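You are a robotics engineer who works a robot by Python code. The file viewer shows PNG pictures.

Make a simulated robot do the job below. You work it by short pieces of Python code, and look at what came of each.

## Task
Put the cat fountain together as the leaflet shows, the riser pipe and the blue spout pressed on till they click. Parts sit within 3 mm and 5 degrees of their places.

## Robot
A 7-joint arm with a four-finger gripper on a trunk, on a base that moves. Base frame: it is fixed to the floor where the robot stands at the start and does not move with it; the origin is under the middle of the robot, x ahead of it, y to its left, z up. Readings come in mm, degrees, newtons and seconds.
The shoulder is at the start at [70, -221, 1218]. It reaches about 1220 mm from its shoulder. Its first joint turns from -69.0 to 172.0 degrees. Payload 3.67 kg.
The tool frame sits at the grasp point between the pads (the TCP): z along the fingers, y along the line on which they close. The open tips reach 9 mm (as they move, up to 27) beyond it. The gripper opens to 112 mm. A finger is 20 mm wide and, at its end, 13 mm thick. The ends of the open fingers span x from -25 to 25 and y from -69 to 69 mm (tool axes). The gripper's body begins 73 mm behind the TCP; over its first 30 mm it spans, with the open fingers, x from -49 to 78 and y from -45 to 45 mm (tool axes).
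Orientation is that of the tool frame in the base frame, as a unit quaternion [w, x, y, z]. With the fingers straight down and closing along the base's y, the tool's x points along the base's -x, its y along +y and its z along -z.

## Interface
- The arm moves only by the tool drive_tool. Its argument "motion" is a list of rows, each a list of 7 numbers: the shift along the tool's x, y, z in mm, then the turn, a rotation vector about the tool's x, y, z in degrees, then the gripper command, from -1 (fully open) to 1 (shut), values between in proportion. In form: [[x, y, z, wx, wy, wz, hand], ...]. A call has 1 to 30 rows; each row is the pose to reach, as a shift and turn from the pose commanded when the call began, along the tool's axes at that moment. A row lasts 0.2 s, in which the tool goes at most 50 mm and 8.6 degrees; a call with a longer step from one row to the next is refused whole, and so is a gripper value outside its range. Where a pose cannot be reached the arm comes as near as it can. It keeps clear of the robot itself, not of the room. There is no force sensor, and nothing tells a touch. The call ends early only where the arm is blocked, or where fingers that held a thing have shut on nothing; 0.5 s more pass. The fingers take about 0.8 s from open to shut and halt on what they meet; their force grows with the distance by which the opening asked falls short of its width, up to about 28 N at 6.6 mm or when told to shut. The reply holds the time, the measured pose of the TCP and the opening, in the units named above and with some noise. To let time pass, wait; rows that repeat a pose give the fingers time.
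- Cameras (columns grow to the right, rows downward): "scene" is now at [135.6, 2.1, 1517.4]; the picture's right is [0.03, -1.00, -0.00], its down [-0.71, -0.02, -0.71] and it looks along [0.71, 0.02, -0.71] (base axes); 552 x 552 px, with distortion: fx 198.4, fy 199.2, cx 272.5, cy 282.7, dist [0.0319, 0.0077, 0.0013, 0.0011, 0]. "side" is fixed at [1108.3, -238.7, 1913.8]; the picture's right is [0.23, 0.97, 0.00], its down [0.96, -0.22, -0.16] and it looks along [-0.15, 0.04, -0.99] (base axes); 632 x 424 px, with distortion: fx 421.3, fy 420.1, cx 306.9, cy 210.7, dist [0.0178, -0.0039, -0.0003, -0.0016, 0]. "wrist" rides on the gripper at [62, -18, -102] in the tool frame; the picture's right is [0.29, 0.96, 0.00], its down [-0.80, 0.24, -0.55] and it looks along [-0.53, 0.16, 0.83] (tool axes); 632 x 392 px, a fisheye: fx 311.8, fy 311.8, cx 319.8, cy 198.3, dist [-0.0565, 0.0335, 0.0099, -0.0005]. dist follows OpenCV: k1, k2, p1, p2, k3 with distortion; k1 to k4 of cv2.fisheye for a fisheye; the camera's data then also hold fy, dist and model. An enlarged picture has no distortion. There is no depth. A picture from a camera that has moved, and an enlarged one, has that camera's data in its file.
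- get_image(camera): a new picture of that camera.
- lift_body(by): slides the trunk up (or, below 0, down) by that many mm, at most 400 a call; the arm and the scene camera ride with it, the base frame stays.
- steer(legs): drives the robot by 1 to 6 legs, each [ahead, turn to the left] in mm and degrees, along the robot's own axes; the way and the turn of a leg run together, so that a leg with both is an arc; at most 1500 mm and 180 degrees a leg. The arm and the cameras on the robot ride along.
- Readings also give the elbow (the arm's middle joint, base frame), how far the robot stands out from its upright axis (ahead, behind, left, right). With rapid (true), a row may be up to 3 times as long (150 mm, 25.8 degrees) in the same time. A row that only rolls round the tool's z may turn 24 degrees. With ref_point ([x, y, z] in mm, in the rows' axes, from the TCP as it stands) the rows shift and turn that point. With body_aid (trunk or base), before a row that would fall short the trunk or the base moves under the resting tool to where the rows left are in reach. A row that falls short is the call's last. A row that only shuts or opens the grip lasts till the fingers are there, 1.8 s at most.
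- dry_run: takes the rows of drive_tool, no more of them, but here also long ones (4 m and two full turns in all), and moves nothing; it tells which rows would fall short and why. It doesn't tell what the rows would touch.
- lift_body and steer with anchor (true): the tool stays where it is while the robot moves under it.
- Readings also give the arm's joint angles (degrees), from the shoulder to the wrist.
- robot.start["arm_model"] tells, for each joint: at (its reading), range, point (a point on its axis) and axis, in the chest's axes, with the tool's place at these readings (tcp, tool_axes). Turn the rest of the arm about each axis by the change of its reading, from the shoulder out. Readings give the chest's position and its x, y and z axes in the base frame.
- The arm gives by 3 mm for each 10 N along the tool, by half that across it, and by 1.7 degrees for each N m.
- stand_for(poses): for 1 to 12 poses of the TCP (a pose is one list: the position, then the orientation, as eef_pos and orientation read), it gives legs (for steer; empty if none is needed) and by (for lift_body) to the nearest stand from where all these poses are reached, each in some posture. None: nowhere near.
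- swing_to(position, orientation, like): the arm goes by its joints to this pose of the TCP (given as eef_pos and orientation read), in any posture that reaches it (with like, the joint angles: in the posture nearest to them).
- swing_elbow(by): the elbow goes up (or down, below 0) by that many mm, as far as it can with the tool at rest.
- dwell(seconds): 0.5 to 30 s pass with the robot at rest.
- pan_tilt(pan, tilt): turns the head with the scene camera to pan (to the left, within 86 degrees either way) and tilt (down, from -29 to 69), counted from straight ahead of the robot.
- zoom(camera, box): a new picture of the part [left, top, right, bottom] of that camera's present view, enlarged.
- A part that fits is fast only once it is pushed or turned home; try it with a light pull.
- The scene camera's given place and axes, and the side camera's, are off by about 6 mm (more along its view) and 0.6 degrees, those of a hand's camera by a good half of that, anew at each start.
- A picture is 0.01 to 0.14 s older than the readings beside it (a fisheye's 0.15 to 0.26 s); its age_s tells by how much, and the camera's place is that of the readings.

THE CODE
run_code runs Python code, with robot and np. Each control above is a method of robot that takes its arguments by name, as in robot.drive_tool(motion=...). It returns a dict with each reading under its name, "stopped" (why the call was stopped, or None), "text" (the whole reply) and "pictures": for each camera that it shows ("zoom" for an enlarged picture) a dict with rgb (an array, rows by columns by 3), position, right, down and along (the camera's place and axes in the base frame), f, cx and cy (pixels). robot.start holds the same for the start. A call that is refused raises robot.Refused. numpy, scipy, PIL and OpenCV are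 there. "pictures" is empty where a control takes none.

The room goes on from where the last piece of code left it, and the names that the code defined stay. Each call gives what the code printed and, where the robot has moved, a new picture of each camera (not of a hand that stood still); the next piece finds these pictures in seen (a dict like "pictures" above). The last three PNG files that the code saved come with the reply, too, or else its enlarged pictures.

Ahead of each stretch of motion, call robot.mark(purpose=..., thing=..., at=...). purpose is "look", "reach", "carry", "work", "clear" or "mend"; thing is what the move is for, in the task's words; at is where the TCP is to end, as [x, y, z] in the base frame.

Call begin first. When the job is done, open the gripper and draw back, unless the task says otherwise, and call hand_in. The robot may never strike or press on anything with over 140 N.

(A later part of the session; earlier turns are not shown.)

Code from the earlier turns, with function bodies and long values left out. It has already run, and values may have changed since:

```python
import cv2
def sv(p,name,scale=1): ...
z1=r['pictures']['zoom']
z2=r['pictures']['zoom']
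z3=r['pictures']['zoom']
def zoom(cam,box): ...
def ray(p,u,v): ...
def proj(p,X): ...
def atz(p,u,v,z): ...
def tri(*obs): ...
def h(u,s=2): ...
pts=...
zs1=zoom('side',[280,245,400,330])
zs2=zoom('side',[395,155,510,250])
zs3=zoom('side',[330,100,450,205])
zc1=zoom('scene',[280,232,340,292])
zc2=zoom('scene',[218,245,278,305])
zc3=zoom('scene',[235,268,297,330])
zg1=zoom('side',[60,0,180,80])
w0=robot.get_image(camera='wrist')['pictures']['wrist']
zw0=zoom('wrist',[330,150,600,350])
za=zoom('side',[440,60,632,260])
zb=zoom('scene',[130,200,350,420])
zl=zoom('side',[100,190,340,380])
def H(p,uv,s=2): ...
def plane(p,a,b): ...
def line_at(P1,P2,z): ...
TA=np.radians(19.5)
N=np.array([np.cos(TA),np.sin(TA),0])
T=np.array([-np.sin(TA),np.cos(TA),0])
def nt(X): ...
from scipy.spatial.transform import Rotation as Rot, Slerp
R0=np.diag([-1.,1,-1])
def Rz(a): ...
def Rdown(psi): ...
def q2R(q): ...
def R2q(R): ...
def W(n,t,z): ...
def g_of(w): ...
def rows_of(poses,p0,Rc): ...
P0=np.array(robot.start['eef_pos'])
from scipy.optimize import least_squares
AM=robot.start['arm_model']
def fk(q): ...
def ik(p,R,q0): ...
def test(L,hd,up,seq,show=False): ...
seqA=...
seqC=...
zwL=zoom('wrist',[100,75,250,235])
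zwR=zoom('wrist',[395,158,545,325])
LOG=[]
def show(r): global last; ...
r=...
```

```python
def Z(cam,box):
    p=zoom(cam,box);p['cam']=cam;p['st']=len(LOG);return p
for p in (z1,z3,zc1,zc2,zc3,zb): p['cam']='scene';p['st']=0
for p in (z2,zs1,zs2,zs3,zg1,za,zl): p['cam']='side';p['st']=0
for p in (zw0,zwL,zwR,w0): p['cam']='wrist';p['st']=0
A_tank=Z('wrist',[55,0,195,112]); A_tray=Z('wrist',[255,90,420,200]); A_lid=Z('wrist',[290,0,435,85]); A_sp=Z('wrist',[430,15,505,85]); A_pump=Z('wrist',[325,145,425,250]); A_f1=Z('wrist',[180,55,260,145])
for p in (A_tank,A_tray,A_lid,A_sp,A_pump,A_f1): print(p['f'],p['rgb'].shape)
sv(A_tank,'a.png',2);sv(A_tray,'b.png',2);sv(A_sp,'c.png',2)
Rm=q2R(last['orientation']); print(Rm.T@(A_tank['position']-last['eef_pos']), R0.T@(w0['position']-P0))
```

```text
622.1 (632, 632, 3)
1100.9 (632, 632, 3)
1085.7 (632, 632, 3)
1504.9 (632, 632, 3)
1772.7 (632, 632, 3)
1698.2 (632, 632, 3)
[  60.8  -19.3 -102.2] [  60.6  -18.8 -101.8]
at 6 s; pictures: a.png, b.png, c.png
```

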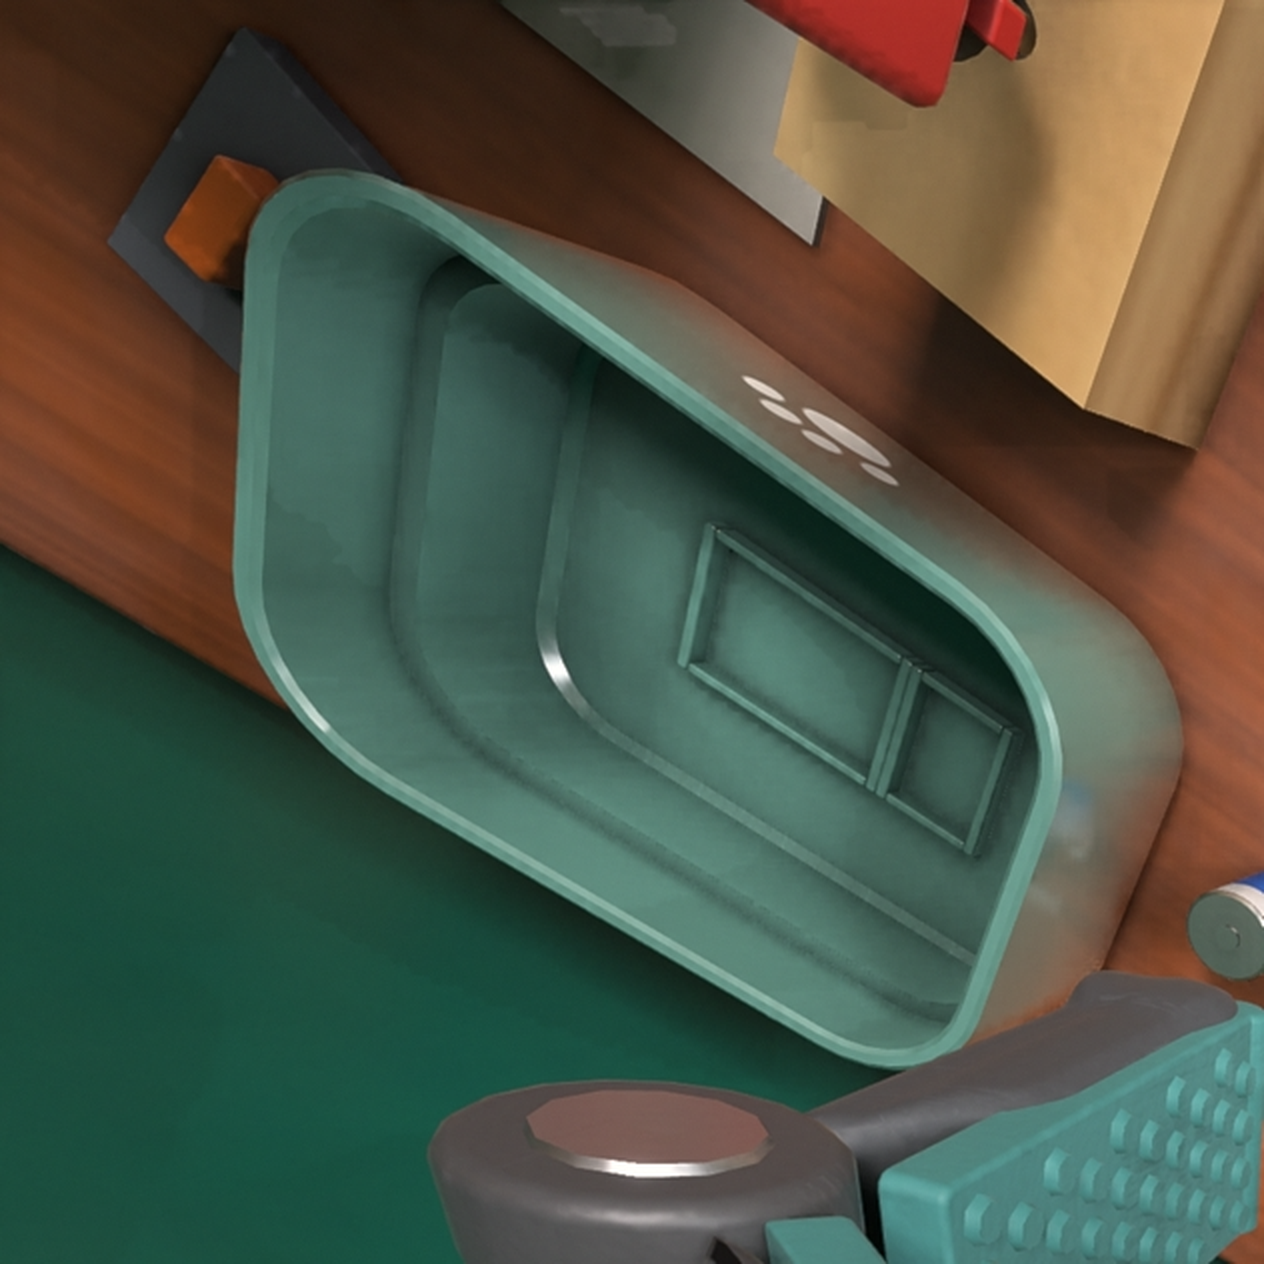

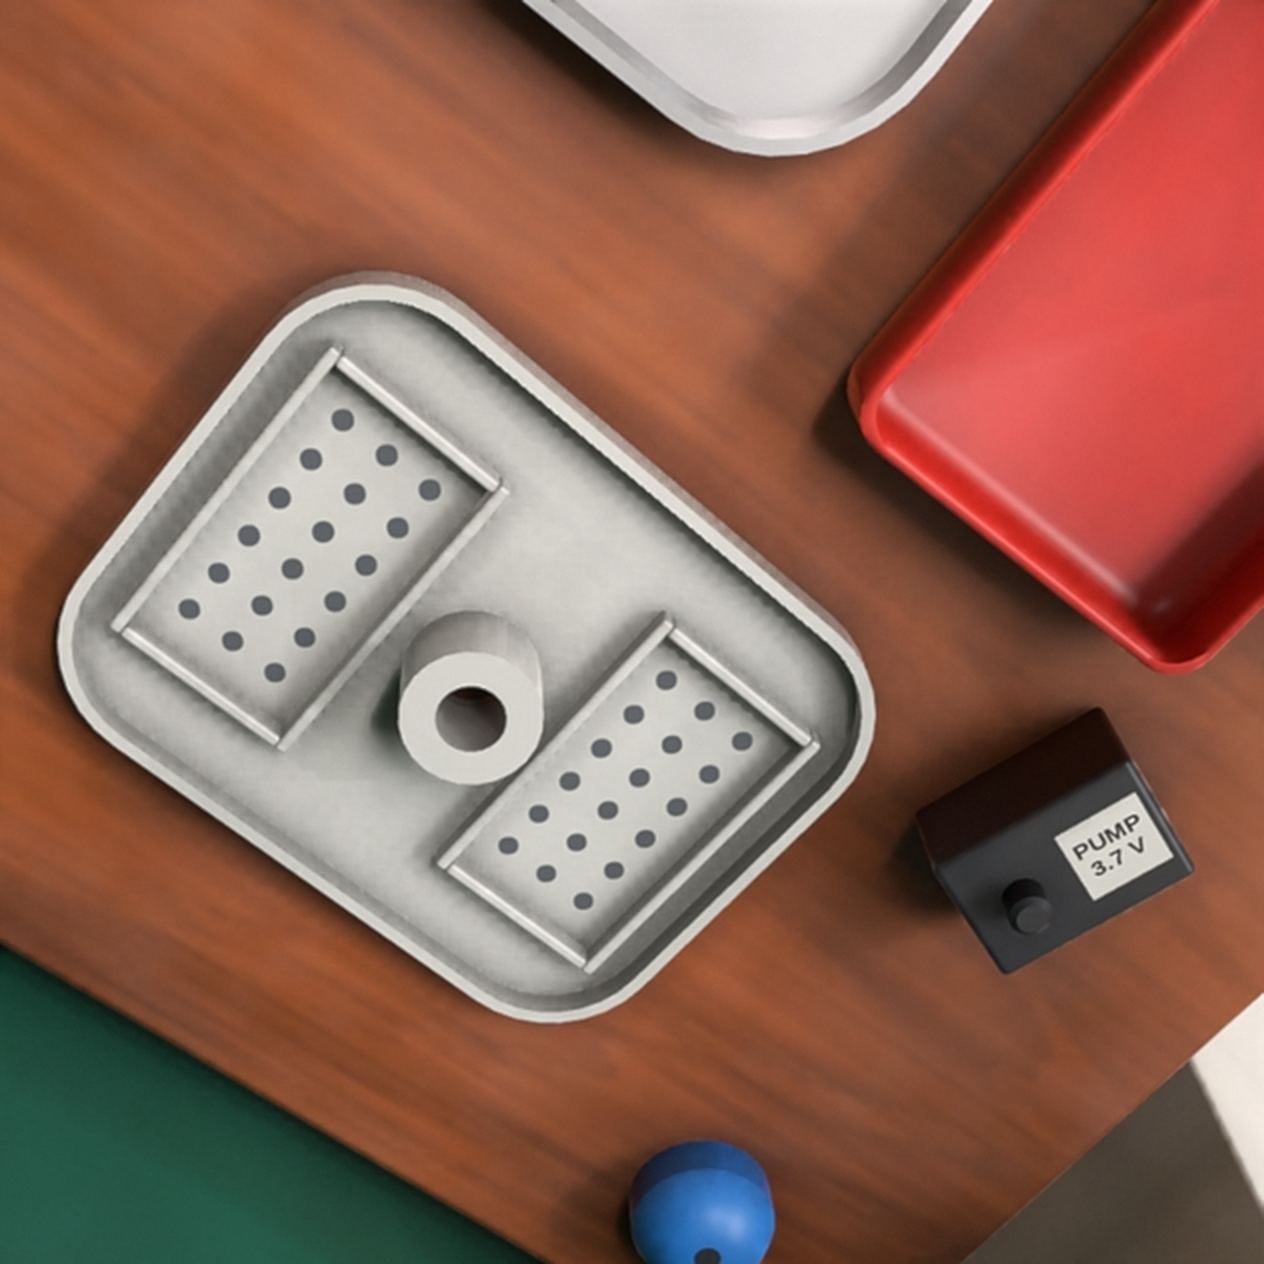

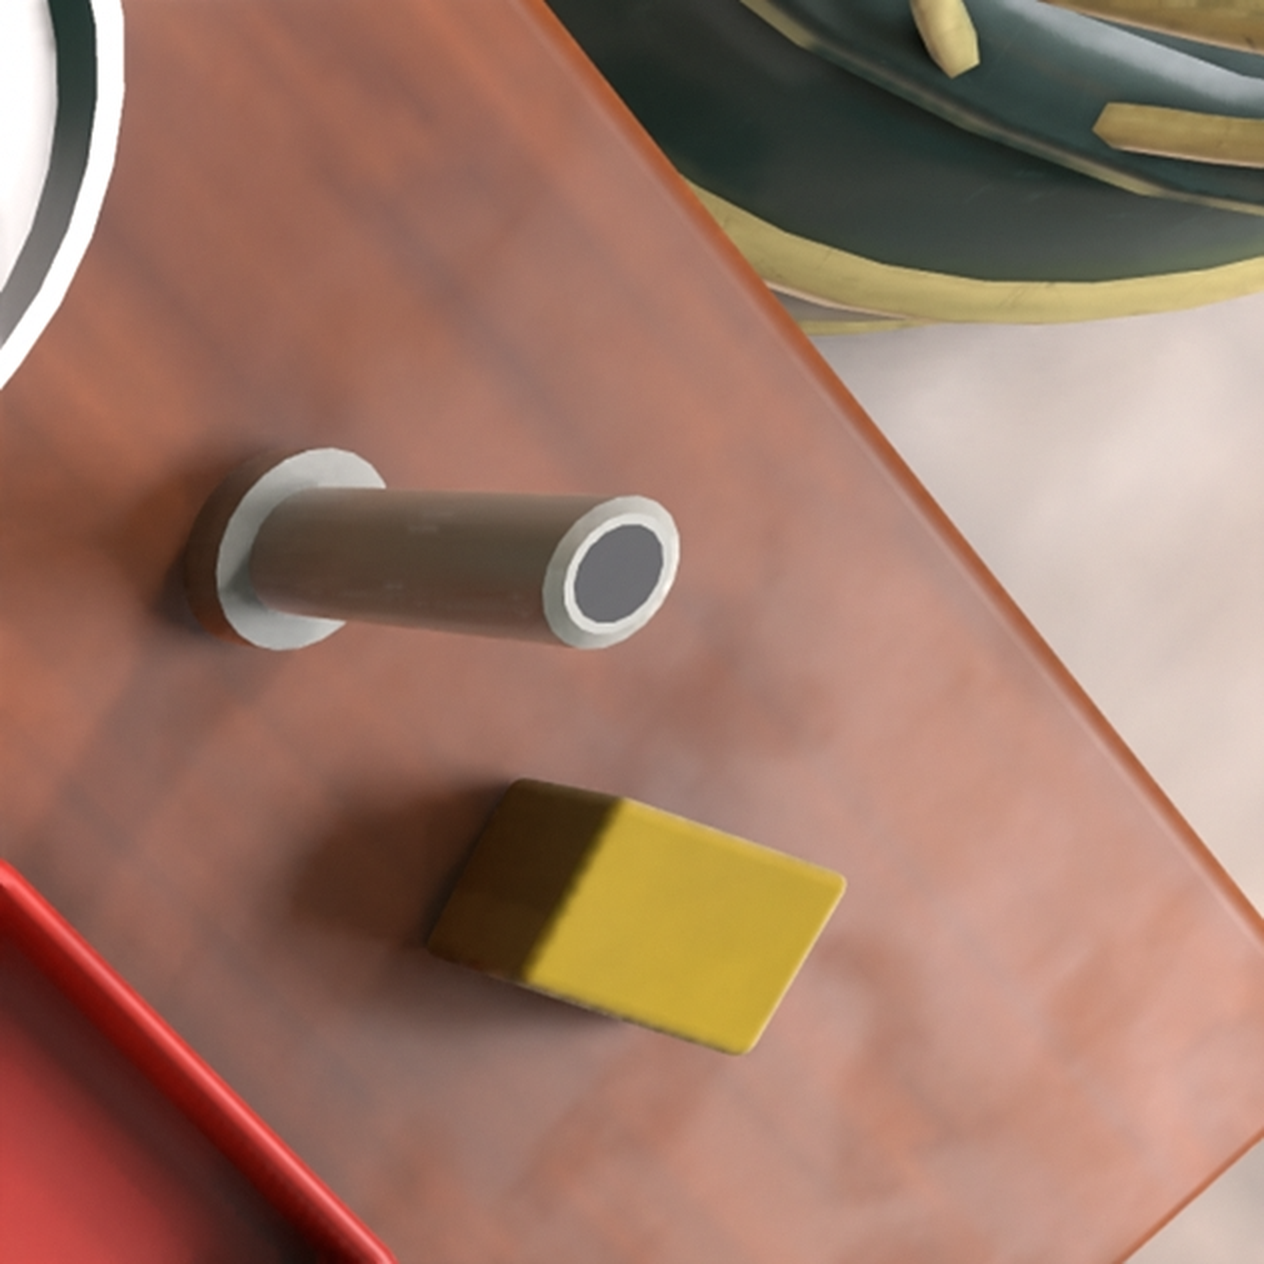

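```python
B_tray=Z('scene',[332,300,402,362]); B_lid=Z('scene',[330,350,418,415]); B_tank=Z('scene',[392,280,475,378]); S_hand=Z('side',[380,140,470,200])
def CR(p): return Rot.from_matrix(np.stack([p['right'],p['down'],p['along']],1)).as_matrix()
CAL={'side':np.zeros(6),'scene':np.zeros(6),'wrist':np.zeros(6)}; STP={}
def corr(p,cal=None,stp=None):
    cal=cal or CAL; stp=STP if stp is None else stp
    c=cal[p['cam']]+stp.get((p['cam'],p['st']),0)
    if 'R' not in p: p['R']=CR(p)
    R=p['R']; R2=R@Rot.from_rotvec(c[3:],degrees=True).as_matrix()
    q=dict(p);q['position']=p['position']+R@c[:3];q['right'],q['down'],q['along']=R2.T
    return q
OBS=[];PT={};TOBS=[]
def add(p,name,uv,s=2,sig=1.0): OBS.append((p,name,h(uv[0],s),h(uv[1],s),sig))
for k,(a,b) in pts.items(): add(z2,k,a,sig=.7);add(z3,k,b,sig=.7)
add(A_tray,'tray hub',(470,718));add(A_tray,'pump nip',(1031,914));add(A_tray,'spout top',(707,1259));add(A_sp,'pipe top',(618,573));add(A_tank,'batt',(1228,936))
for k,a,b in [('pk1',(409,427),(710,528)),('pk2',(658,260),(1010,732)),('pk3',(741,386),(969,848)),('pk4',(490,552),(683,662)),('pk5',(576,316),(912,664)),('pk6',(656,442),(875,786))]:
    add(zs1,k,a,sig=1);add(A_tank,k,b,sig=1.2)
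for p,y,uvs in ((zwL,-56,[(896,276),(879,586),(871,714),(858,954)]),(zwR,56,[(433,94),(292,318),(226,411),(114,591)])):
    for x,uv in zip((25,5,-5,-25),uvs): TOBS.append((p,P0+R0@np.array([x,y,9]),h(uv[0]),h(uv[1]),5.))
def bundle(verbose=True):
    names=sorted({o[1] for o in OBS if len({(q[0]['cam'],q[0]['st'] if q[0]['cam']!='side' else 0) for q in OBS if q[1]==o[1]})>1})
    for k in names:
        if k not in PT: PT[k]=tri(*[(corr(o[0]),o[2],o[3]) for o in OBS if o[1]==k])[0]
    ob=[o for o in OBS if o[1] in names]
    sts=sorted({(o[0]['cam'],o[0]['st']) for o in ob+TOBS if o[0]['cam']!='side'})
    cams=['side','scene','wrist']
    al=ob+TOBS
    for o in al:
        if 'R' not in o[0]: o[0]['R']=CR(o[0])
    ci=np.array([cams.index(o[0]['cam']) for o in al]); si=np.array([sts.index((o[0]['cam'],o[0]['st'])) if o[0]['cam']!='side' else len(sts) for o in al])
    pi=np.array([names.index(o[1]) for o in ob]); FX=np.array([o[1] for o in TOBS])
    Rs=np.array([o[0]['R'] for o in al]);Ps=np.array([o[0]['position'] for o in al]);F=np.array([o[0]['f'] for o in al])[:,None]
    UV=np.array([[o[2]-o[0]['cx'],o[3]-o[0]['cy']] for o in al]);SG=np.array([o[4] for o in al])[:,None]
    groups=[[i for i,k in enumerate(names) if k.startswith(g)] for g in ('dot','slot','pk','table','wood')]
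    x0=np.r_[np.concatenate([CAL[c] for c in cams]),np.concatenate([STP.get(s,np.zeros(6)) for s in sts]),np.concatenate([PT[k] for k in names])]
    pri=np.r_[[5,5,9,.5,.5,.5]*2,[2.5,2.5,4,.3,.3,.3],[.25,.25,.25,.025,.025,.025]*len(sts)]
    def res(x):
        C=x[:18].reshape(3,6);S=np.vstack([x[18:18+6*len(sts)].reshape(-1,6),np.zeros(6)]);X=x[len(pri):].reshape(-1,3)
        c=C[ci]+S[si]; XX=np.vstack([X[pi],FX])
        v=np.einsum('nij,ni->nj',Rs,XX-Ps)-c[:,:3]
        v=Rot.from_rotvec(-c[:,3:],degrees=True).apply(v)
        e=(F*v[:,:2]/v[:,2:]-UV)/SG
        return np.r_[e.ravel(),x[:len(pri)]/pri,np.concatenate([(X[g,2]-X[g,2].mean())/.15 for g in groups if len(g)>1])]
    s=least_squares(res,x0,loss='soft_l1',f_scale=2.)
    x=s.x
    for i,c in enumerate(cams): CAL[c]=x[6*i:6*i+6]
    for i,c in enumerate(sts): STP[c]=x[18+6*i:24+6*i]
    for i,k in enumerate(names): PT[k]=x[len(pri)+3*i:len(pri)+3*i+3]
    sd=np.sqrt(np.diag(np.linalg.inv(s.jac.T@s.jac)))
    e=res(x)[:2*len(al)].reshape(-1,2)
    if verbose:
        with np.printoptions(precision=2):
            for i,c in enumerate(cams): print(c,CAL[c],'sd',sd[6*i:6*i+6])
            for c in sts: print(c,STP[c])
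            print('n',len(al),'rms',np.sqrt((e**2).mean()))
            for o,ee in zip(al,e):
                if np.abs(ee).max()>3: print('  out',o[0]['cam'],o[0]['st'],o[1],ee)
bundle()
for k in PT: print(k,nt(PT[k]))
def ortho(p,c,half,res=0.2,ang=None):
    """top view at height c[2]; up = +n (or ang), left = +t"""
    q=corr(p); a=TA if ang is None else np.radians(ang)
    n_=np.array([np.cos(a),np.sin(a),0]);t_=np.array([-np.sin(a),np.cos(a),0])
    m=int(round(half/res)); g=np.arange(-m,m+1)*res
    X=np.array(c)[None,None]-g[:,None,None]*n_-g[None,:,None]*t_
    uv=proj(q,X.reshape(-1,3)).reshape(len(g),len(g),2).astype(np.float32)
    return cv2.remap(p['rgb'],uv[...,0],uv[...,1],cv2.INTER_CUBIC),X,uv
c=PT['tray hub'].copy();c[2]-=24
sv(np.vstack([np.hstack([ortho(p,c,90,.3)[0] for p in ps]) for ps in ((zs2,A_tray),(zc2,B_tray))]),'a.png')
sv(B_tank,'b.png',2);sv(S_hand,'c.png',2)
```

```text
side [-0.28 -2.12  3.38  0.15  0.06 -0.24] sd [3.95 4.5  6.65 0.22 0.21 0.19]
scene [-3.78  1.67 -1.61 -0.09 -0.55 -0.08] sd [3.77 4.26 6.49 0.22 0.22 0.26]
wrist [-0.17 -0.88  0.28 -0.1   0.02  0.03] sd [0.73 0.63 0.6  0.24 0.25 0.17]
('scene', 0) [-0.01  0.   -0.   -0.   -0.   -0.  ]
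('wrist', 0) [ 0.01 -0.01  0.01  0.    0.    0.  ]
('wrist', 2) [-0.01 -0.   -0.   -0.   -0.    0.  ]
n 51 rms 0.29308022388895594
batt [ 999.9 -410.8  766.6]
chimney [ 842.  -385.5  826.7]
f1 handle [1046.2 -334.7  742.7]
lid hub [ 791.  -262.8  754.1]
pipe top [ 726.  -148.1  813.5]
pk1 [ 999.7 -580.5  734.4]
pk2 [ 998.2 -496.4  734.3]
pk3 [1039.3 -496.3  734.4]
pk4 [1040.  -580.   734.4]
pk5 [ 998.6 -524.9  734.4]
pk6 [1039.4 -525.   734.4]
pump nip [959.3 -55.6 758.6]
red+ [ 846.5 -517.2  945.3]
sponge top [725.2 -79.7 752.9]
spout top [1087.4  -41.2  746.8]
table BL [1129.6   31.7  720.3]
table FL [668.6  28.8 720.3]
tray hub [1002.2 -183.   746.8]
yel+ [ 759.1 -515.1  916.5]
at 6 s; pictures: a.png, b.png, c.png
```

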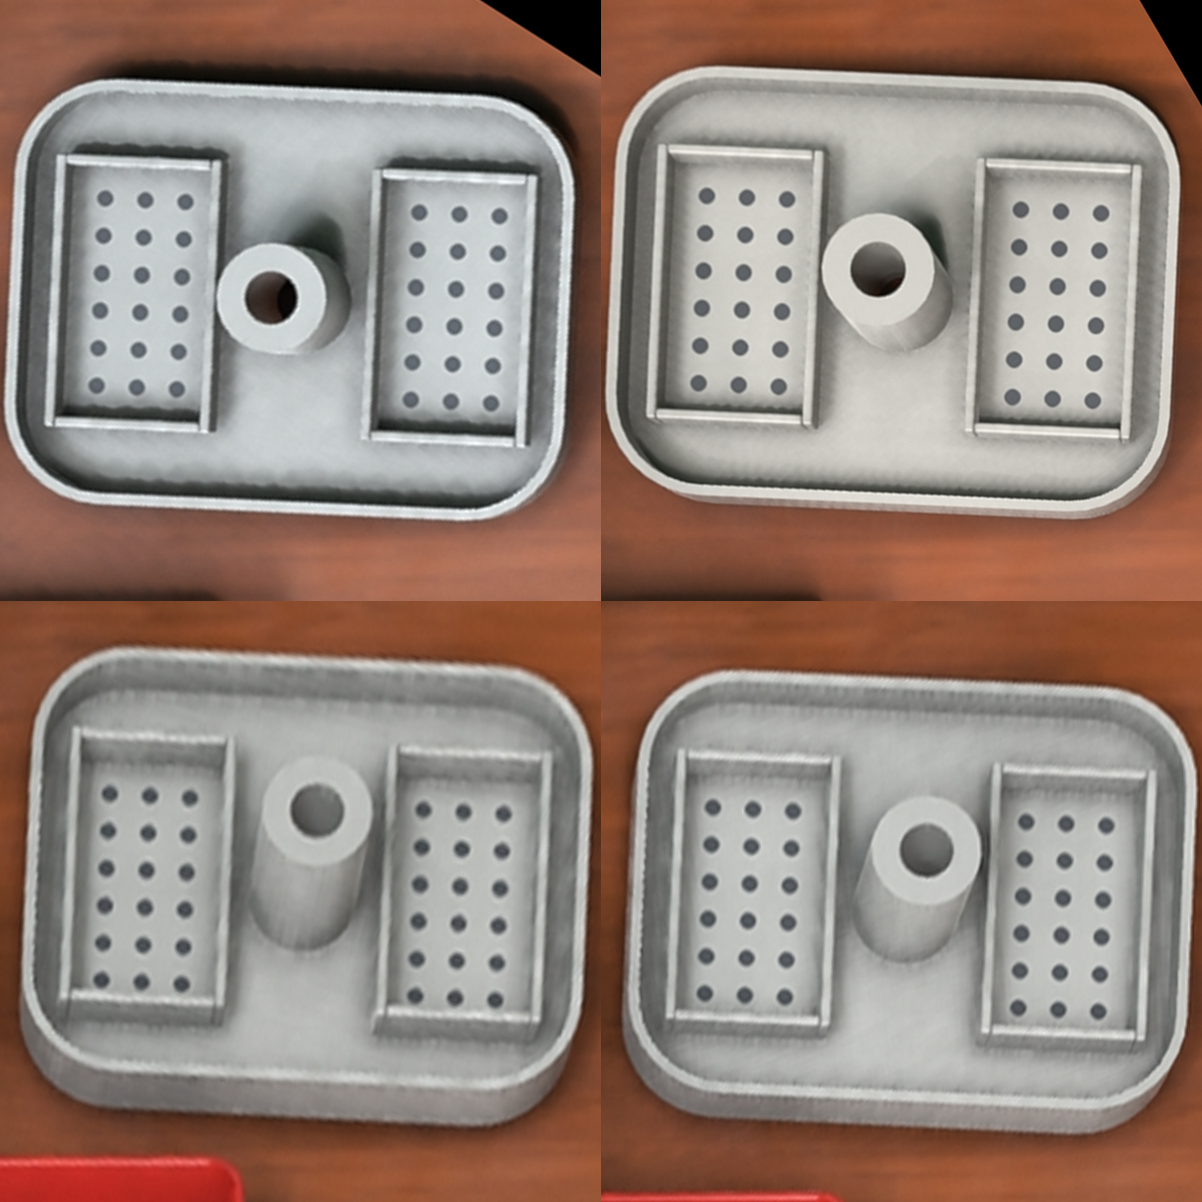

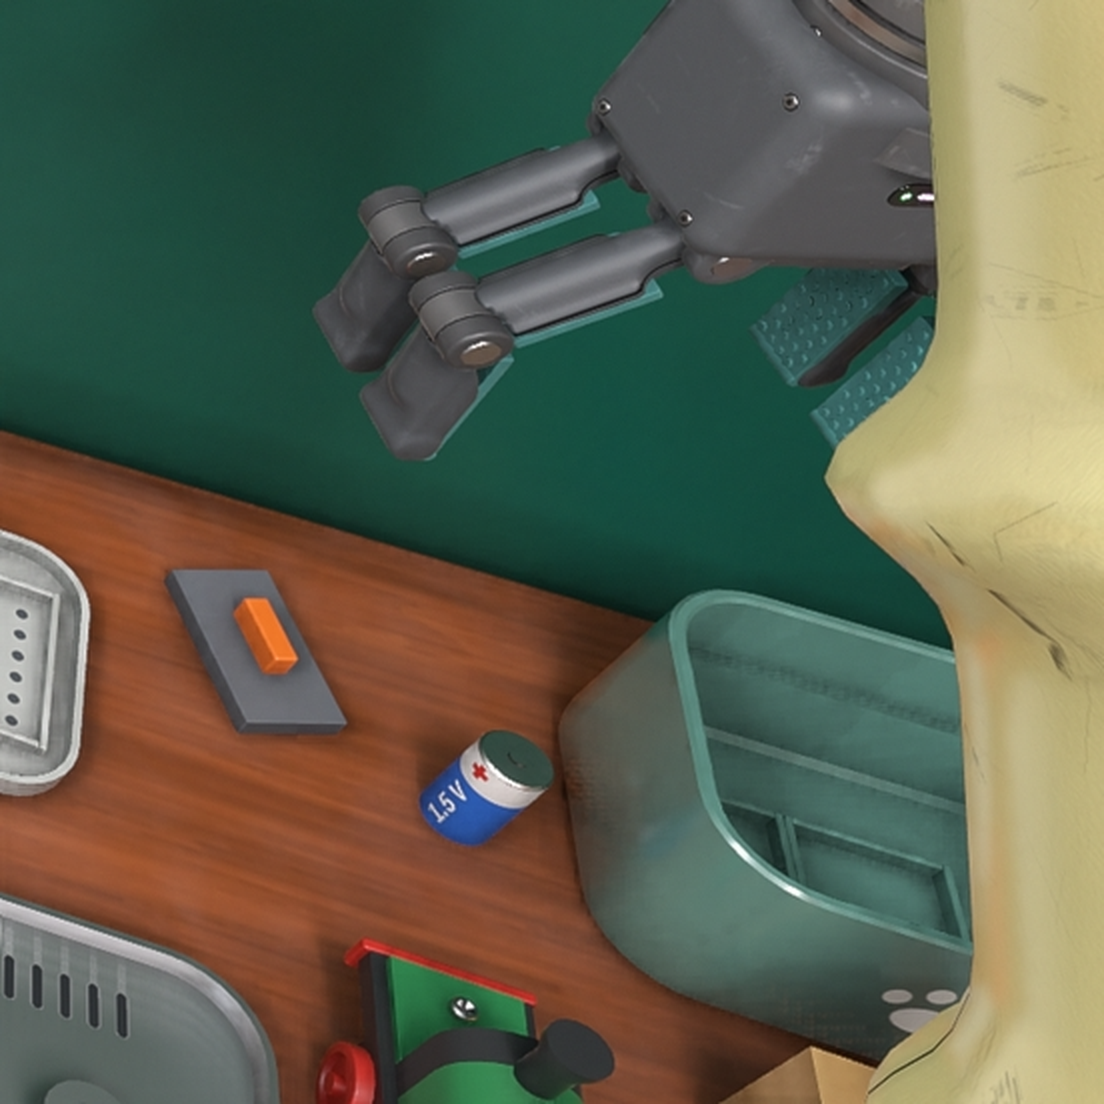

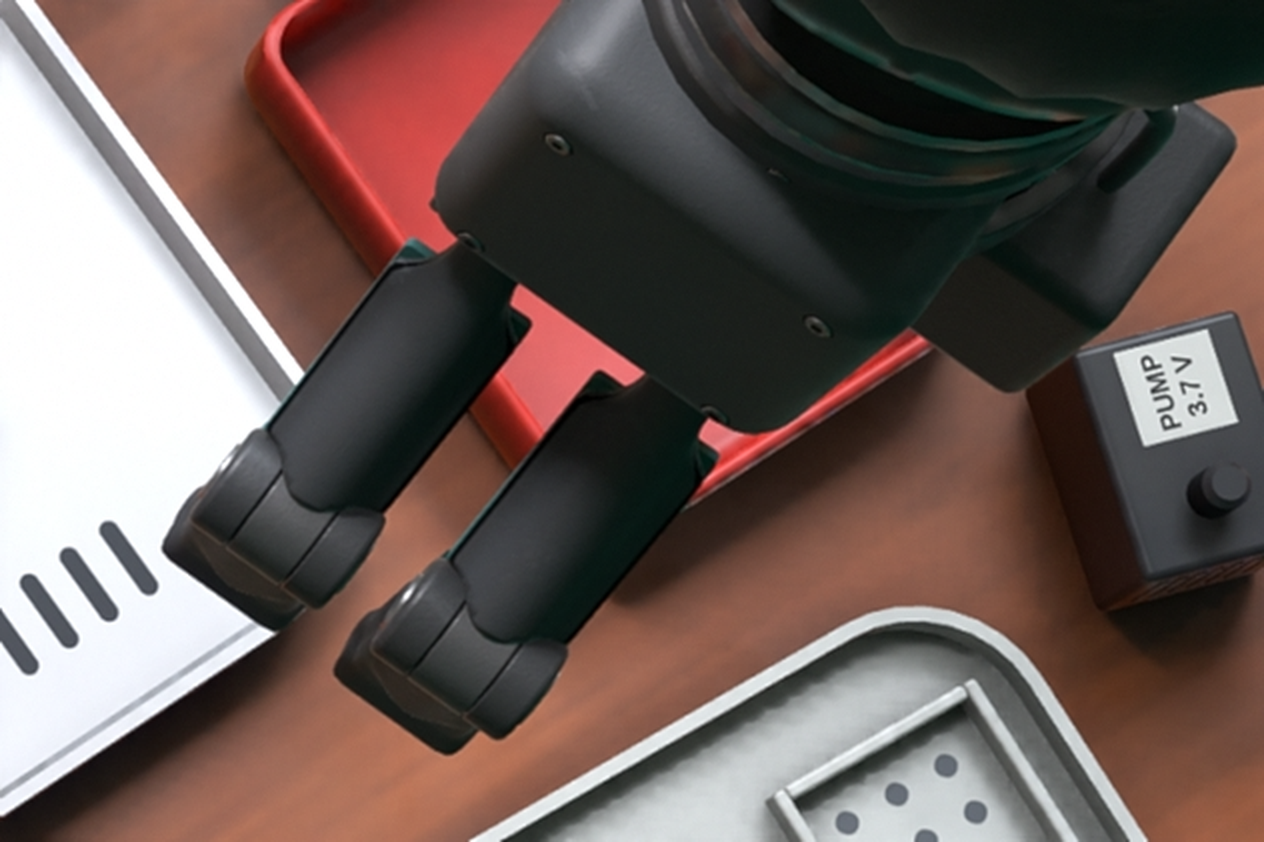

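```python
from scipy import ndimage as ndi
def blob(p,X,half,dark=True,ch=None,res=0.15,ret=False,inner=None):
    X=np.array(X,float)
    for it in range(3):
        im,G,uv=ortho(p,X,half,res)
        hh,ww=p['rgb'].shape[:2]
        if uv.min()<1 or uv[...,0].max()>ww-2 or uv[...,1].max()>hh-2: return None
        g=im.astype(float).mean(2) if ch is None else im.astype(float)@np.array(ch,float)
        if not dark: g=-g
        g=ndi.gaussian_filter(g,1.5); m=len(g)//2
        rr=np.hypot(*np.mgrid[-m:m+1,-m:m+1])*res
        core=rr<(inner or half*.55)
        lo=np.percentile(g[core],8); hi=np.percentile(g[rr<half],85)
        if hi-lo<20: return None
        lab,n=ndi.label(g<(lo+hi)/2)
        edge=set(np.r_[lab[0],lab[-1],lab[:,0],lab[:,-1]])
        c=[(np.hypot(*(np.array(ndi.center_of_mass(lab==i))-m)),i) for i in range(1,n+1) if i not in edge and (lab==i).sum()*res*res>4]
        if not c: return None
        M=ndi.binary_fill_holes(lab==min(c)[1]); X=G[M].mean(0)
    return (X,M.sum()*res*res) if ret else X
FE={}
def auto(p,names=None,maxd=3.5,sig=.3):
    got=[]
    for k in names or FE:
        if any(o[0] is p and o[1]==k for o in OBS): continue
        kw,area=FE[k]
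        if (PT[k]-p['position'])@p['along']<20: continue
        b=blob(p,PT[k],ret=True,**kw)
        if b is None or np.linalg.norm(b[0]-PT[k])>maxd or not .8<b[1]/area<1.25: continue
        u,v=proj(corr(p),b[0])[0]; OBS.append((p,k,u,v,sig)); got.append(k)
    return got
def newfe(k,p,X,**kw):
    b=blob(p,X,ret=True,**kw)
    if b is None: print('fail',k);return
    PT[k]=b[0];FE[k]=(kw,b[1])
for i,uv in enumerate([(343,420),(429,490),(189,609),(274,672),(666,680),(742,741),(508,846),(583,901)]):
    newfe('dot%d'%i,A_tray,atz(corr(A_tray),h(uv[0]),h(uv[1]),724.5),half=6)
for i,uv in enumerate([(341,430),(386,400),(432,371),(533,700),(579,670),(624,640)]):
    newfe('slot%d'%i,zs3,atz(corr(zs3),h(uv[0]),h(uv[1]),731),half=14)
OBS[:]=[o for o in OBS if o[1] not in('pipe top','spout top','tray hub','lid hub')]
newfe('pipe top',A_sp,PT['pipe top'],half=7)
newfe('spout top',A_pump,PT['spout top'],half=7,ch=(0,0,1))
newfe('tray hub',A_tray,PT['tray hub'],half=13)
newfe('lid hub',A_lid,PT['lid hub'],half=13)
newfe('red+',zl,PT['red+'],half=11,dark=False,ch=(0,.5,.5))
newfe('yel+',z2,PT['yel+'],half=7.5,ch=(.5,.5,0))
print({k:round(v[1],1) for k,v in FE.items()})
S_mid=Z('side',[250,170,355,240])
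for p in (zs2,zs3,S_mid,A_tray,A_lid,A_sp,A_pump,zc1,zc2,zc3,B_tray,B_lid,zwR): print(p['cam'],p['st'],auto(p))
add(B_tank,'batt',(517,760))
bundle()
for k in PT: print(k,nt(PT[k]))
```

```text
{'dot0': np.float64(18.9), 'dot1': np.float64(18.9), 'dot2': np.float64(18.4), 'dot3': np.float64(18.7), 'dot4': np.float64(18.8), 'dot5': np.float64(18.9), 'dot6': np.float64(18.2), 'dot7': np.float64(18.5), 'slot0': np.float64(63.7), 'slot1': np.float64(62.9), 'slot2': np.float64(64.2), 'slot3': np.float64(64.5), 'slot4': np.float64(64.4), 'slot5': np.float64(64.8), 'pipe top': np.float64(62.5), 'spout top': np.float64(38.7), 'tray hub': np.float64(169.3), 'lid hub': np.float64(190.6), 'red+': np.float64(52.3), 'yel+': np.float64(36.8)}
side 0 ['dot0', 'dot1', 'dot2', 'dot3', 'dot4', 'dot5', 'dot6', 'dot7', 'slot5', 'spout top', 'tray hub']
side 0 ['dot4', 'dot5', 'slot0', 'slot1', 'slot2', 'slot3', 'slot4', 'slot5', 'pipe top', 'lid hub']
side 2 ['red+', 'yel+']
wrist 2 ['dot0', 'dot1', 'dot2', 'dot3', 'dot4', 'dot5', 'dot6', 'dot7', 'tray hub']
wrist 2 ['slot2', 'slot3', 'slot4', 'slot5', 'lid hub']
wrist 2 ['pipe top']
wrist 2 ['dot5', 'dot7', 'spout top']
scene 0 ['red+', 'yel+']
scene 0 ['dot0', 'dot1', 'dot2', 'dot3', 'dot4', 'dot5', 'dot6', 'dot7', 'slot4', 'slot5', 'pipe top', 'spout top', 'tray hub']
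scene 0 ['dot0', 'dot1', 'dot4', 'dot5', 'dot6', 'dot7', 'slot0', 'slot1', 'slot2', 'slot3', 'slot4', 'slot5', 'pipe top', 'lid hub']
scene 2 ['tray hub']
scene 2 ['slot0', 'slot1', 'slot2', 'slot3', 'slot5']
wrist 0 []
side [-1.35 -6.93  8.96 -0.12  0.22 -0.5 ] sd [1.56 3.68 1.87 0.18 0.09 0.09]
scene [-3.29  6.77  0.32  0.22 -0.62 -0.37] sd [1.29 1.88 1.03 0.09 0.09 0.06]
wrist [-0.68 -1.13  0.24 -0.19  0.22 -0.13] sd [0.52 0.41 0.6  0.09 0.15 0.09]
('scene', 0) [-0.02  0.01 -0.05  0.   -0.   -0.  ]
('scene', 2) [ 0.02  0.    0.05 -0.    0.    0.  ]
('wrist', 0) [ 0.03 -0.01  0.02 -0.    0.    0.  ]
('wrist', 2) [-0.04 -0.   -0.02 -0.    0.   -0.  ]
n 117 rms 0.4359473629285303
batt [1000.1 -409.2  768.4]
chimney [ 842.9 -384.5  827.4]
f1 handle [1046.3 -333.   744.8]
lid hub [ 792.4 -262.6  754. ]
pipe top [ 725.5 -148.1  813.1]
pk1 [1000.7 -578.1  736.2]
pk2 [ 999.  -494.4  736.1]
pk3 [1039.9 -494.1  736.1]
pk4 [1040.9 -577.4  736.2]
pk5 [ 999.5 -522.8  736.2]
pk6 [1040.1 -522.6  736.2]
pump nip [958.6 -54.8 759. ]
red+ [ 847.5 -515.8  946.8]
sponge top [725.6 -80.  751.6]
spout top [1086.3  -40.1  747.6]
table BL [1128.9   33.1  719.7]
table FL [668.3  27.9 719.7]
tray hub [1001.3 -181.9  748.2]
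yel+ [ 760.3 -513.9  916.8]
dot0 [ 971.4 -239.8  725.6]
dot1 [ 972.3 -215.8  725.6]
dot2 [1027.3 -242.1  725.6]
dot3 [1028.3 -218.   725.6]
dot4 [ 975.2 -146.1  725.7]
dot5 [ 976.2 -122.   725.7]
dot6 [1031.2 -148.3  725.7]
dot7 [1032.2 -124.3  725.7]
slot0 [ 733.3 -284.3  731.3]
slot1 [ 732.7 -264.4  731.3]
slot2 [ 732.2 -244.4  731.3]
slot3 [ 852.9 -280.9  731.2]
slot4 [ 852.3 -261.   731.2]
slot5 [ 851.8 -241.1  731.2]
at 6 s; pictures: 067_zoom.png
```

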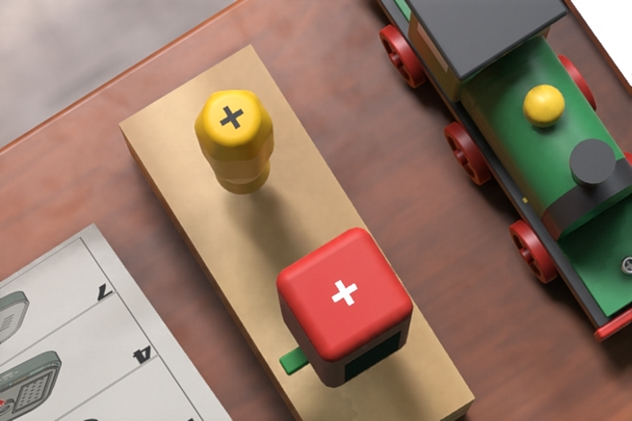

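```python
for p in (B_tray,B_lid): print(p['cam'],p['st'],auto(p,maxd=5))
bundle()
from PIL import ImageDraw
def rect(c,ang,L,Wd,r=0):
    a=np.radians(ang);e1=np.array([np.cos(a),np.sin(a),0]);e2=np.array([-np.sin(a),np.cos(a),0]);P=[]
    for i,(s1,s2) in enumerate([(1,1),(-1,1),(-1,-1),(1,-1)]):
        for th in np.linspace(i*90,i*90+90,10 if r else 1):
            P.append(c+e1*(s1*(L/2-r)+r*np.cos(np.radians(th)))+e2*(s2*(Wd/2-r)+r*np.sin(np.radians(th))))
    return np.array(P+[P[0]])
def circ(c,d): return rect(np.array(c,float),0,d,d,d/2)
def oview(p,c,half,px=400,ang=None,shapes=(),grid=10):
    res=2*half/px; im=ortho(p,c,half,res,ang)[0][:px,:px].copy(); m=int(round(half/res))
    a=TA if ang is None else np.radians(ang); n_=np.array([np.cos(a),np.sin(a),0]);t_=np.array([-np.sin(a),np.cos(a),0])
    if grid:
        for i in np.arange(-(half//grid),half//grid+1):
            for j in np.arange(-(half//grid),half//grid+1):
                cv2.circle(im,(int(round(m+i*grid/res)),int(round(m+j*grid/res))),2 if i==j==0 else 1,(0,255,255),-1)
    o=corr(p)['position']
    for S in shapes:
        S=np.array(S);S=o+(S-o)*((c[2]-o[2])/(S[:,2]-o[2]))[:,None]
        uv=np.stack([m-(S-c)@t_/res,m-(S-c)@n_/res],1)
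        cv2.polylines(im,[np.round(uv*16).astype(np.int32)],False,(255,0,255),1,cv2.LINE_AA,4)
    return im
def fit_rect(p,c,ang,L,Wd,r=2,ch=(1/3,1/3,1/3),sign=0,rng=2.5,sides=(0,1,2,3)):
    """edge fit of a rectangle at height c[2]; sign +1: brighter outside"""
    q=corr(p);g=p['rgb'].astype(np.float32)@np.array(ch,np.float32);c=np.array(c,float)
    for it in range(3):
        a=np.radians(ang);e1=np.array([np.cos(a),np.sin(a),0]);e2=np.array([-np.sin(a),np.cos(a),0]);A=[];b=[]
        for k,(n_,t_,d,l) in enumerate([(e1,e2,L/2,Wd/2),(e2,-e1,Wd/2,L/2),(-e1,-e2,L/2,Wd/2),(-e2,e1,Wd/2,L/2)]):
            if k not in sides: continue
            for s in np.linspace(-(l-r),l-r,25):
                o=np.arange(-rng,rng,.05);uv=proj(q,c+t_*s+n_*(d+o)[:,None])
                if uv.min()<0 or uv[:,0].max()>g.shape[1]-1 or uv[:,1].max()>g.shape[0]-1: continue
                v=ndi.gaussian_filter1d(ndi.map_coordinates(g,[uv[:,1],uv[:,0]],order=1),5,order=1,mode='nearest')
                v=np.abs(v) if sign==0 else v*sign
                A.append([n_[0],n_[1],-s,(k%2==0)/2,(k%2==1)/2]);b.append(o[v.argmax()])
        A=np.array(A);b=np.array(b)
        x=least_squares(lambda x:np.r_[A@x-b,x[3:]*.01],np.zeros(5),loss='cauchy',f_scale=.2).x
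        c[:2]+=x[:2];ang+=np.degrees(x[2]);L+=x[3];Wd+=x[4];rng=min(rng,1.5)
    return c,round(ang,2),round(L,2),round(Wd,2),round(float(np.median(np.abs(A@x-b))),2)
for p in (zs3,A_sp,zc3,B_lid):
    f=fit_rect(p,PT['sponge top'],132,38,22,ch=(0,1,0),sign=-1);print('sponge',nt(f[0]),*f[1:])
rows=[np.hstack([oview(p,PT['sponge top'],40) for p in (zs3,A_sp,zc3)]),np.hstack([oview(p,W(948,-53,751),40) for p in (zs2,A_pump,zc2)]),np.hstack([oview(p,W(1020,-538,800),110,grid=20) for p in (zs1,A_tank,zc1)])]
sv(np.vstack(rows),'a.png');sv(A_pump,'b.png',2)
```

```text
scene 2 ['dot0', 'dot1', 'dot2', 'dot3', 'dot4', 'dot5', 'dot6', 'dot7', 'spout top']
scene 2 ['dot0', 'dot1', 'pipe top', 'lid hub']
side [-0.73 -7.02  8.75 -0.12  0.18 -0.47] sd [1.49 3.66 1.75 0.18 0.08 0.07]
scene [-4.17  7.47  0.47  0.25 -0.56 -0.37] sd [0.82 1.36 0.95 0.07 0.06 0.06]
wrist [-0.62 -1.03  0.24 -0.15  0.19 -0.11] sd [0.51 0.4  0.6  0.07 0.14 0.08]
('scene', 0) [-0.02 -0.01 -0.07 -0.   -0.01 -0.01]
('scene', 2) [0.01 0.03 0.07 0.   0.01 0.01]
('wrist', 0) [ 0.03 -0.01  0.02 -0.    0.    0.  ]
('wrist', 2) [-0.04 -0.   -0.02 -0.    0.   -0.  ]
n 130 rms 0.43088858536035335
sponge [725.4 -80.2 751.5] 131.67 35.21 22.44 0.07
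sponge [725.3 -79.8 751.5] 131.68 34.19 22.27 0.04
sponge [724.2 -79.2 751.5] 131.42 35.69 22.72 0.05
sponge [724.7 -78.9 751.5] 131.94 35.84 22.5 0.05
at 6 s; pictures: a.png, b.png
```

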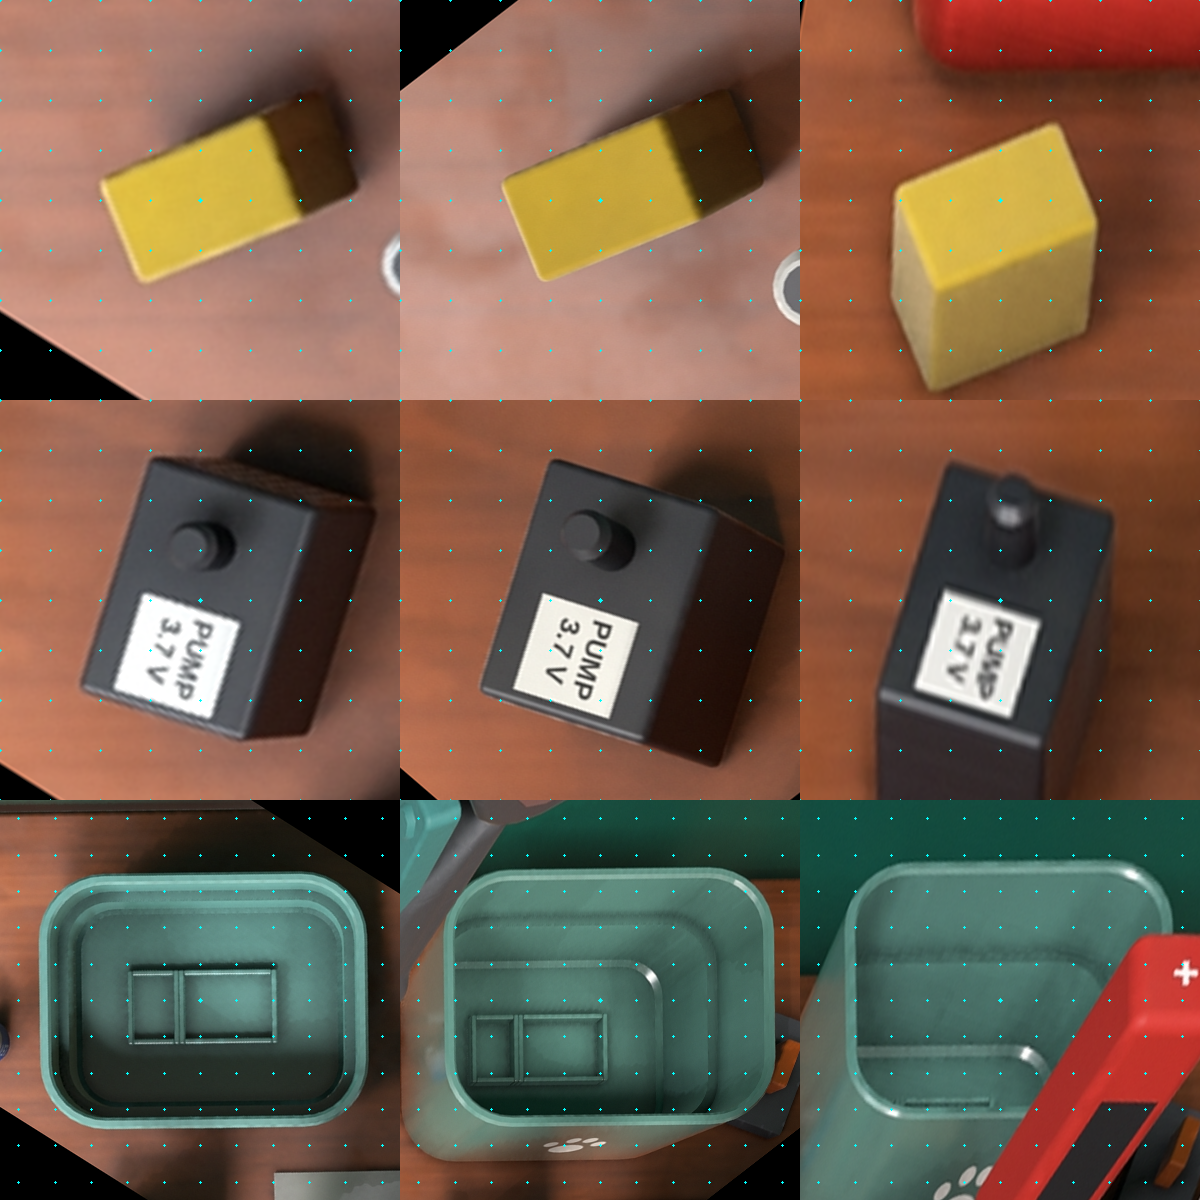

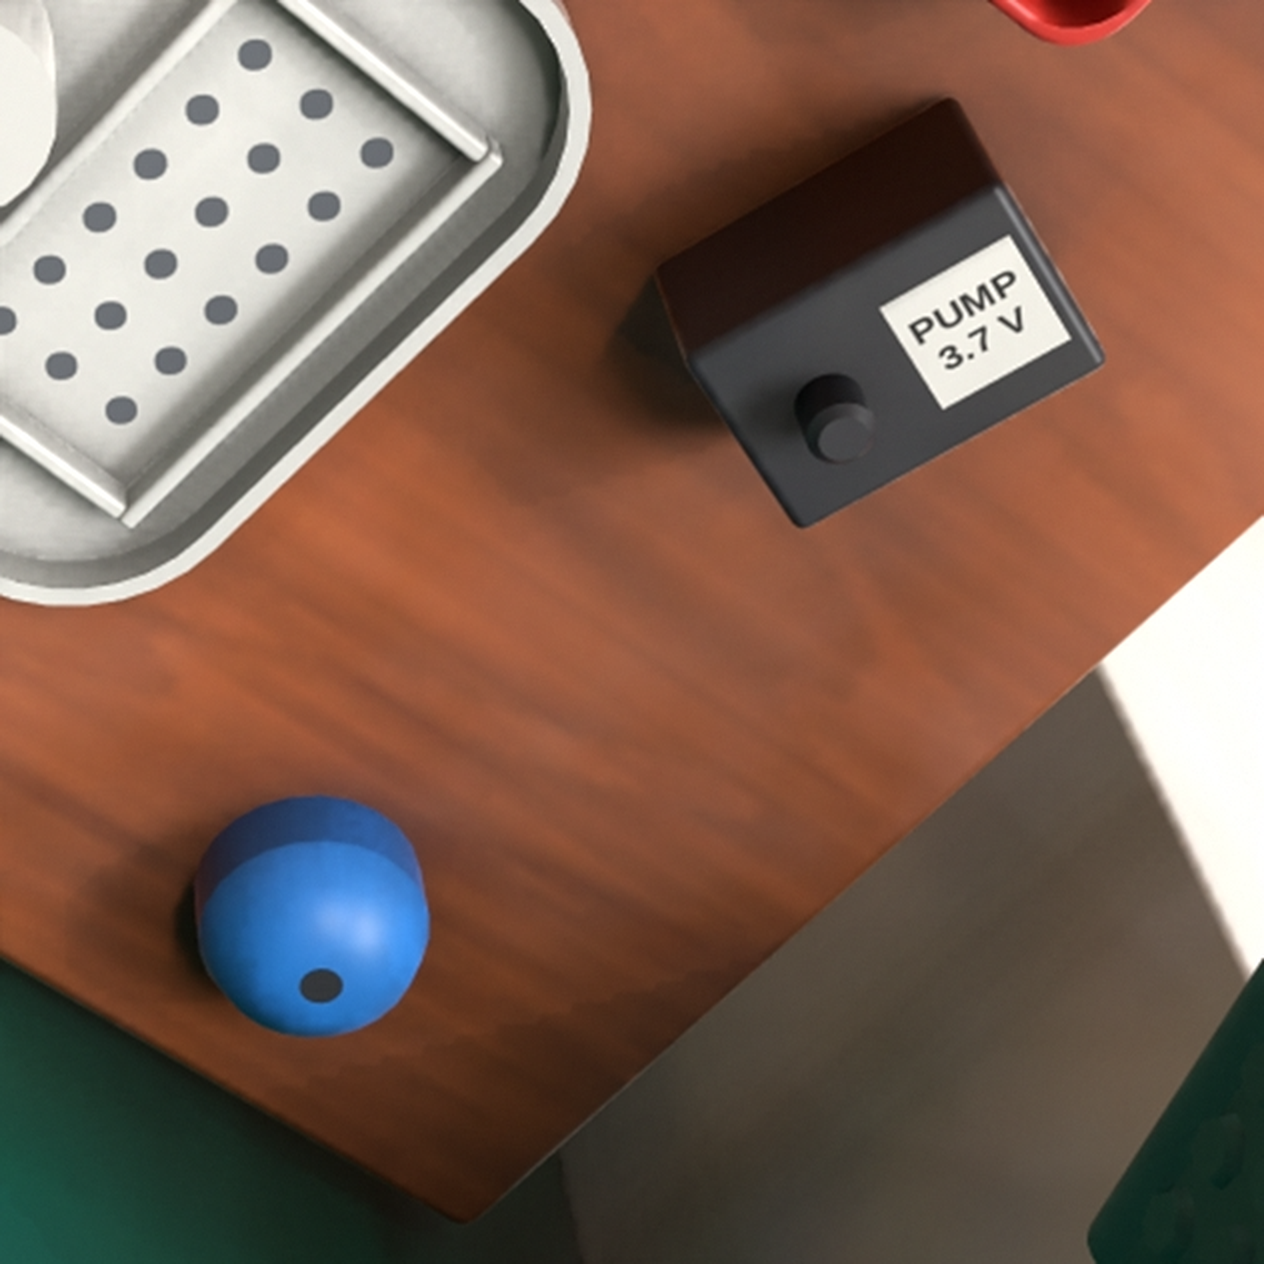

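```python
TC=[]  # tool->camera samples
def note_tc(r,p):
    R=q2R(r['orientation']);TC.append((R.T@(p['position']-np.array(r['eef_pos'])),R.T@CR(p)))
note_tc(robot.start,w0);note_tc(last,A_tank)
def tool_of(p):
    t=np.mean([a for a,b in TC],0);Rc=Rot.from_matrix([b for a,b in TC]).mean().as_matrix()
    R=CR(p)@Rc.T;return p['position']-R@t,R
def s2pose(s): return W(*s[:3]),Rot.from_rotvec(s[4]*N+s[5]*T,degrees=True).as_matrix()@Rdown(s[3])
def pose2s(p,R,psi0,w):
    z=-R[:,2];ax=np.cross([0,0,1],z);sn=np.linalg.norm(ax);rv=ax/(sn+1e-12)*np.degrees(np.arcsin(sn))
    M=Rot.from_rotvec(-rv,degrees=True).as_matrix()@R@R0.T;psi=np.degrees(np.arctan2(M[1,0],M[0,0]));psi+=360*round((psi0-psi)/360)
    return np.r_[nt(p),psi,rv@N,rv@T,w]
CUR=pose2s(*tool_of(A_tank),40,112)
def S(n,t,z,psi,w,tn=0,tt=0): return np.array([n,t,z,psi,tn,tt,w],float)
def plan(wps,start=None,blend=40,v=44,om=7.8,acc=.34,hold=0):
    P=[np.array(CUR if start is None else start)]+[np.array(w,float) for w in wps]
    bl=blend if not np.isscalar(blend) else [blend]*len(P)
    D=[P[0]]
    for i in range(1,len(P)):
        if i<len(P)-1 and bl[i-1]>0:
            l1=np.linalg.norm(P[i][:3]-P[i-1][:3]);l2=np.linalg.norm(P[i+1][:3]-P[i][:3])
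            a=P[i]+(P[i-1]-P[i])*min(.5 if i>1 else .8,bl[i-1]/(l1+1e-9));b=P[i]+(P[i+1]-P[i])*min(.5 if i<len(P)-2 else .8,bl[i-1]/(l2+1e-9))
            D+=list(np.linspace(D[-1],a,40)[1:])
            D+=[(1-u)**2*a+2*u*(1-u)*P[i]+u*u*b for u in np.linspace(0,1,40)[1:]]
        else: D+=list(np.linspace(D[-1],P[i],40)[1:])
    D=np.array(D);d=np.diff(D,axis=0)
    m=np.r_[0,np.cumsum(np.maximum(np.linalg.norm(d[:,:3],axis=1)/v,np.linalg.norm(d[:,3:6],axis=1)/om)+1e-9)]
    n=1
    while True:
        k=np.arange(1,n+1);st=np.minimum(1,np.minimum(k*acc,(n+1-k)*acc))
        if st.sum()>=m[-1]:break
        n+=1
    u=np.cumsum(st)/st.sum()*m[-1]
    out=[np.array([np.interp(x,m,D[:,j]) for j in range(7)]) for x in u]
    return out+[out[-1]]*hold
def torows(path):
    p0,Rc=s2pose(CUR);return rows_of([(*s2pose(s),s[6]) for s in path],p0,Rc)
def run(path,check=True):
    global CUR,WP,TGT
    rows=torows(path); assert len(rows)<=30,len(rows)
    if check:
        t=robot.dry_run(motion=rows)['text']
        if 'every row' not in t: print('DRY',t);raise RuntimeError('dry run')
    r=robot.drive_tool(motion=rows)
    global last; last=r; LOG.append({k:v for k,v in r.items() if k!='pictures'})
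    WP=r['pictures'].get('wrist') or robot.get_image(camera='wrist')['pictures']['wrist'];WP['cam']='wrist';WP['st']=len(LOG)
    note_tc(r,WP);TGT=path[-1];CUR=pose2s(*tool_of(WP),path[-1][3],path[-1][6])
    with np.printoptions(precision=2):
        print('st',len(LOG),'rows',len(rows),'stopped',r['stopped'],'t',r['clock'],'w',r['gripper_width'],'\n cur',CUR,'err',(CUR-TGT)[:6],'tc',TC[-1][0])
    print(' q',r['joint angles'],'elbow',nt(np.array(r['elbow'])),'chest z',r['chest position'][2])
    if r['stopped']: print(r['text']);raise RuntimeError('stopped')
    return r
def look(cam,X,half,full=None):
    """zoom on a ball of radius half about X"""
    p=full or robot.get_image(camera=cam)['pictures'][cam];p['cam']=cam;p['st']=len(LOG)
    q=corr(p);X=np.array(X,float);d=X-q['position'];d/=np.linalg.norm(d);a=np.cross(d,q['down']);a/=np.linalg.norm(a);b=np.cross(d,a)
    uv=proj(q,[X+half*(a*np.cos(t)+b*np.sin(t)) for t in np.linspace(0,6.28,16)]);hh,ww=p['rgb'].shape[:2]
    lo=np.clip(uv.min(0),0,[ww,hh]);hi=np.clip(uv.max(0),0,[ww,hh])
    return Z(cam,[int(lo[0]),int(lo[1]),int(np.ceil(hi[0])),int(np.ceil(hi[1]))])
print(CUR)
robot.mark(purpose='reach',thing='yellow sponge',at=list(W(725.3,-80,759.5)))
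run(plan([S(725.3,-80,885,131.7,46),S(725.3,-80,815,131.7,46)],blend=50))
```

```text
[ 884.3 -268.8 1089.2   40.2    0.1    0.   112. ]
st 3 rows 15 stopped None t 9.8 w 45.9 
 cur [725.51 -80.79 814.92 131.82   0.06  -0.24  46.  ] err [ 0.21 -0.79 -0.08  0.12  0.06 -0.24] tc [  61.89  -18.91 -104.29]
 q [115.3, 18.8, 4.9, 131.2, -143.0, -20.9, 38.4] elbow [ 837.  -171.4 1495.4] chest z 1317.0
at 10 s; pictures: scene, wrist, side
```

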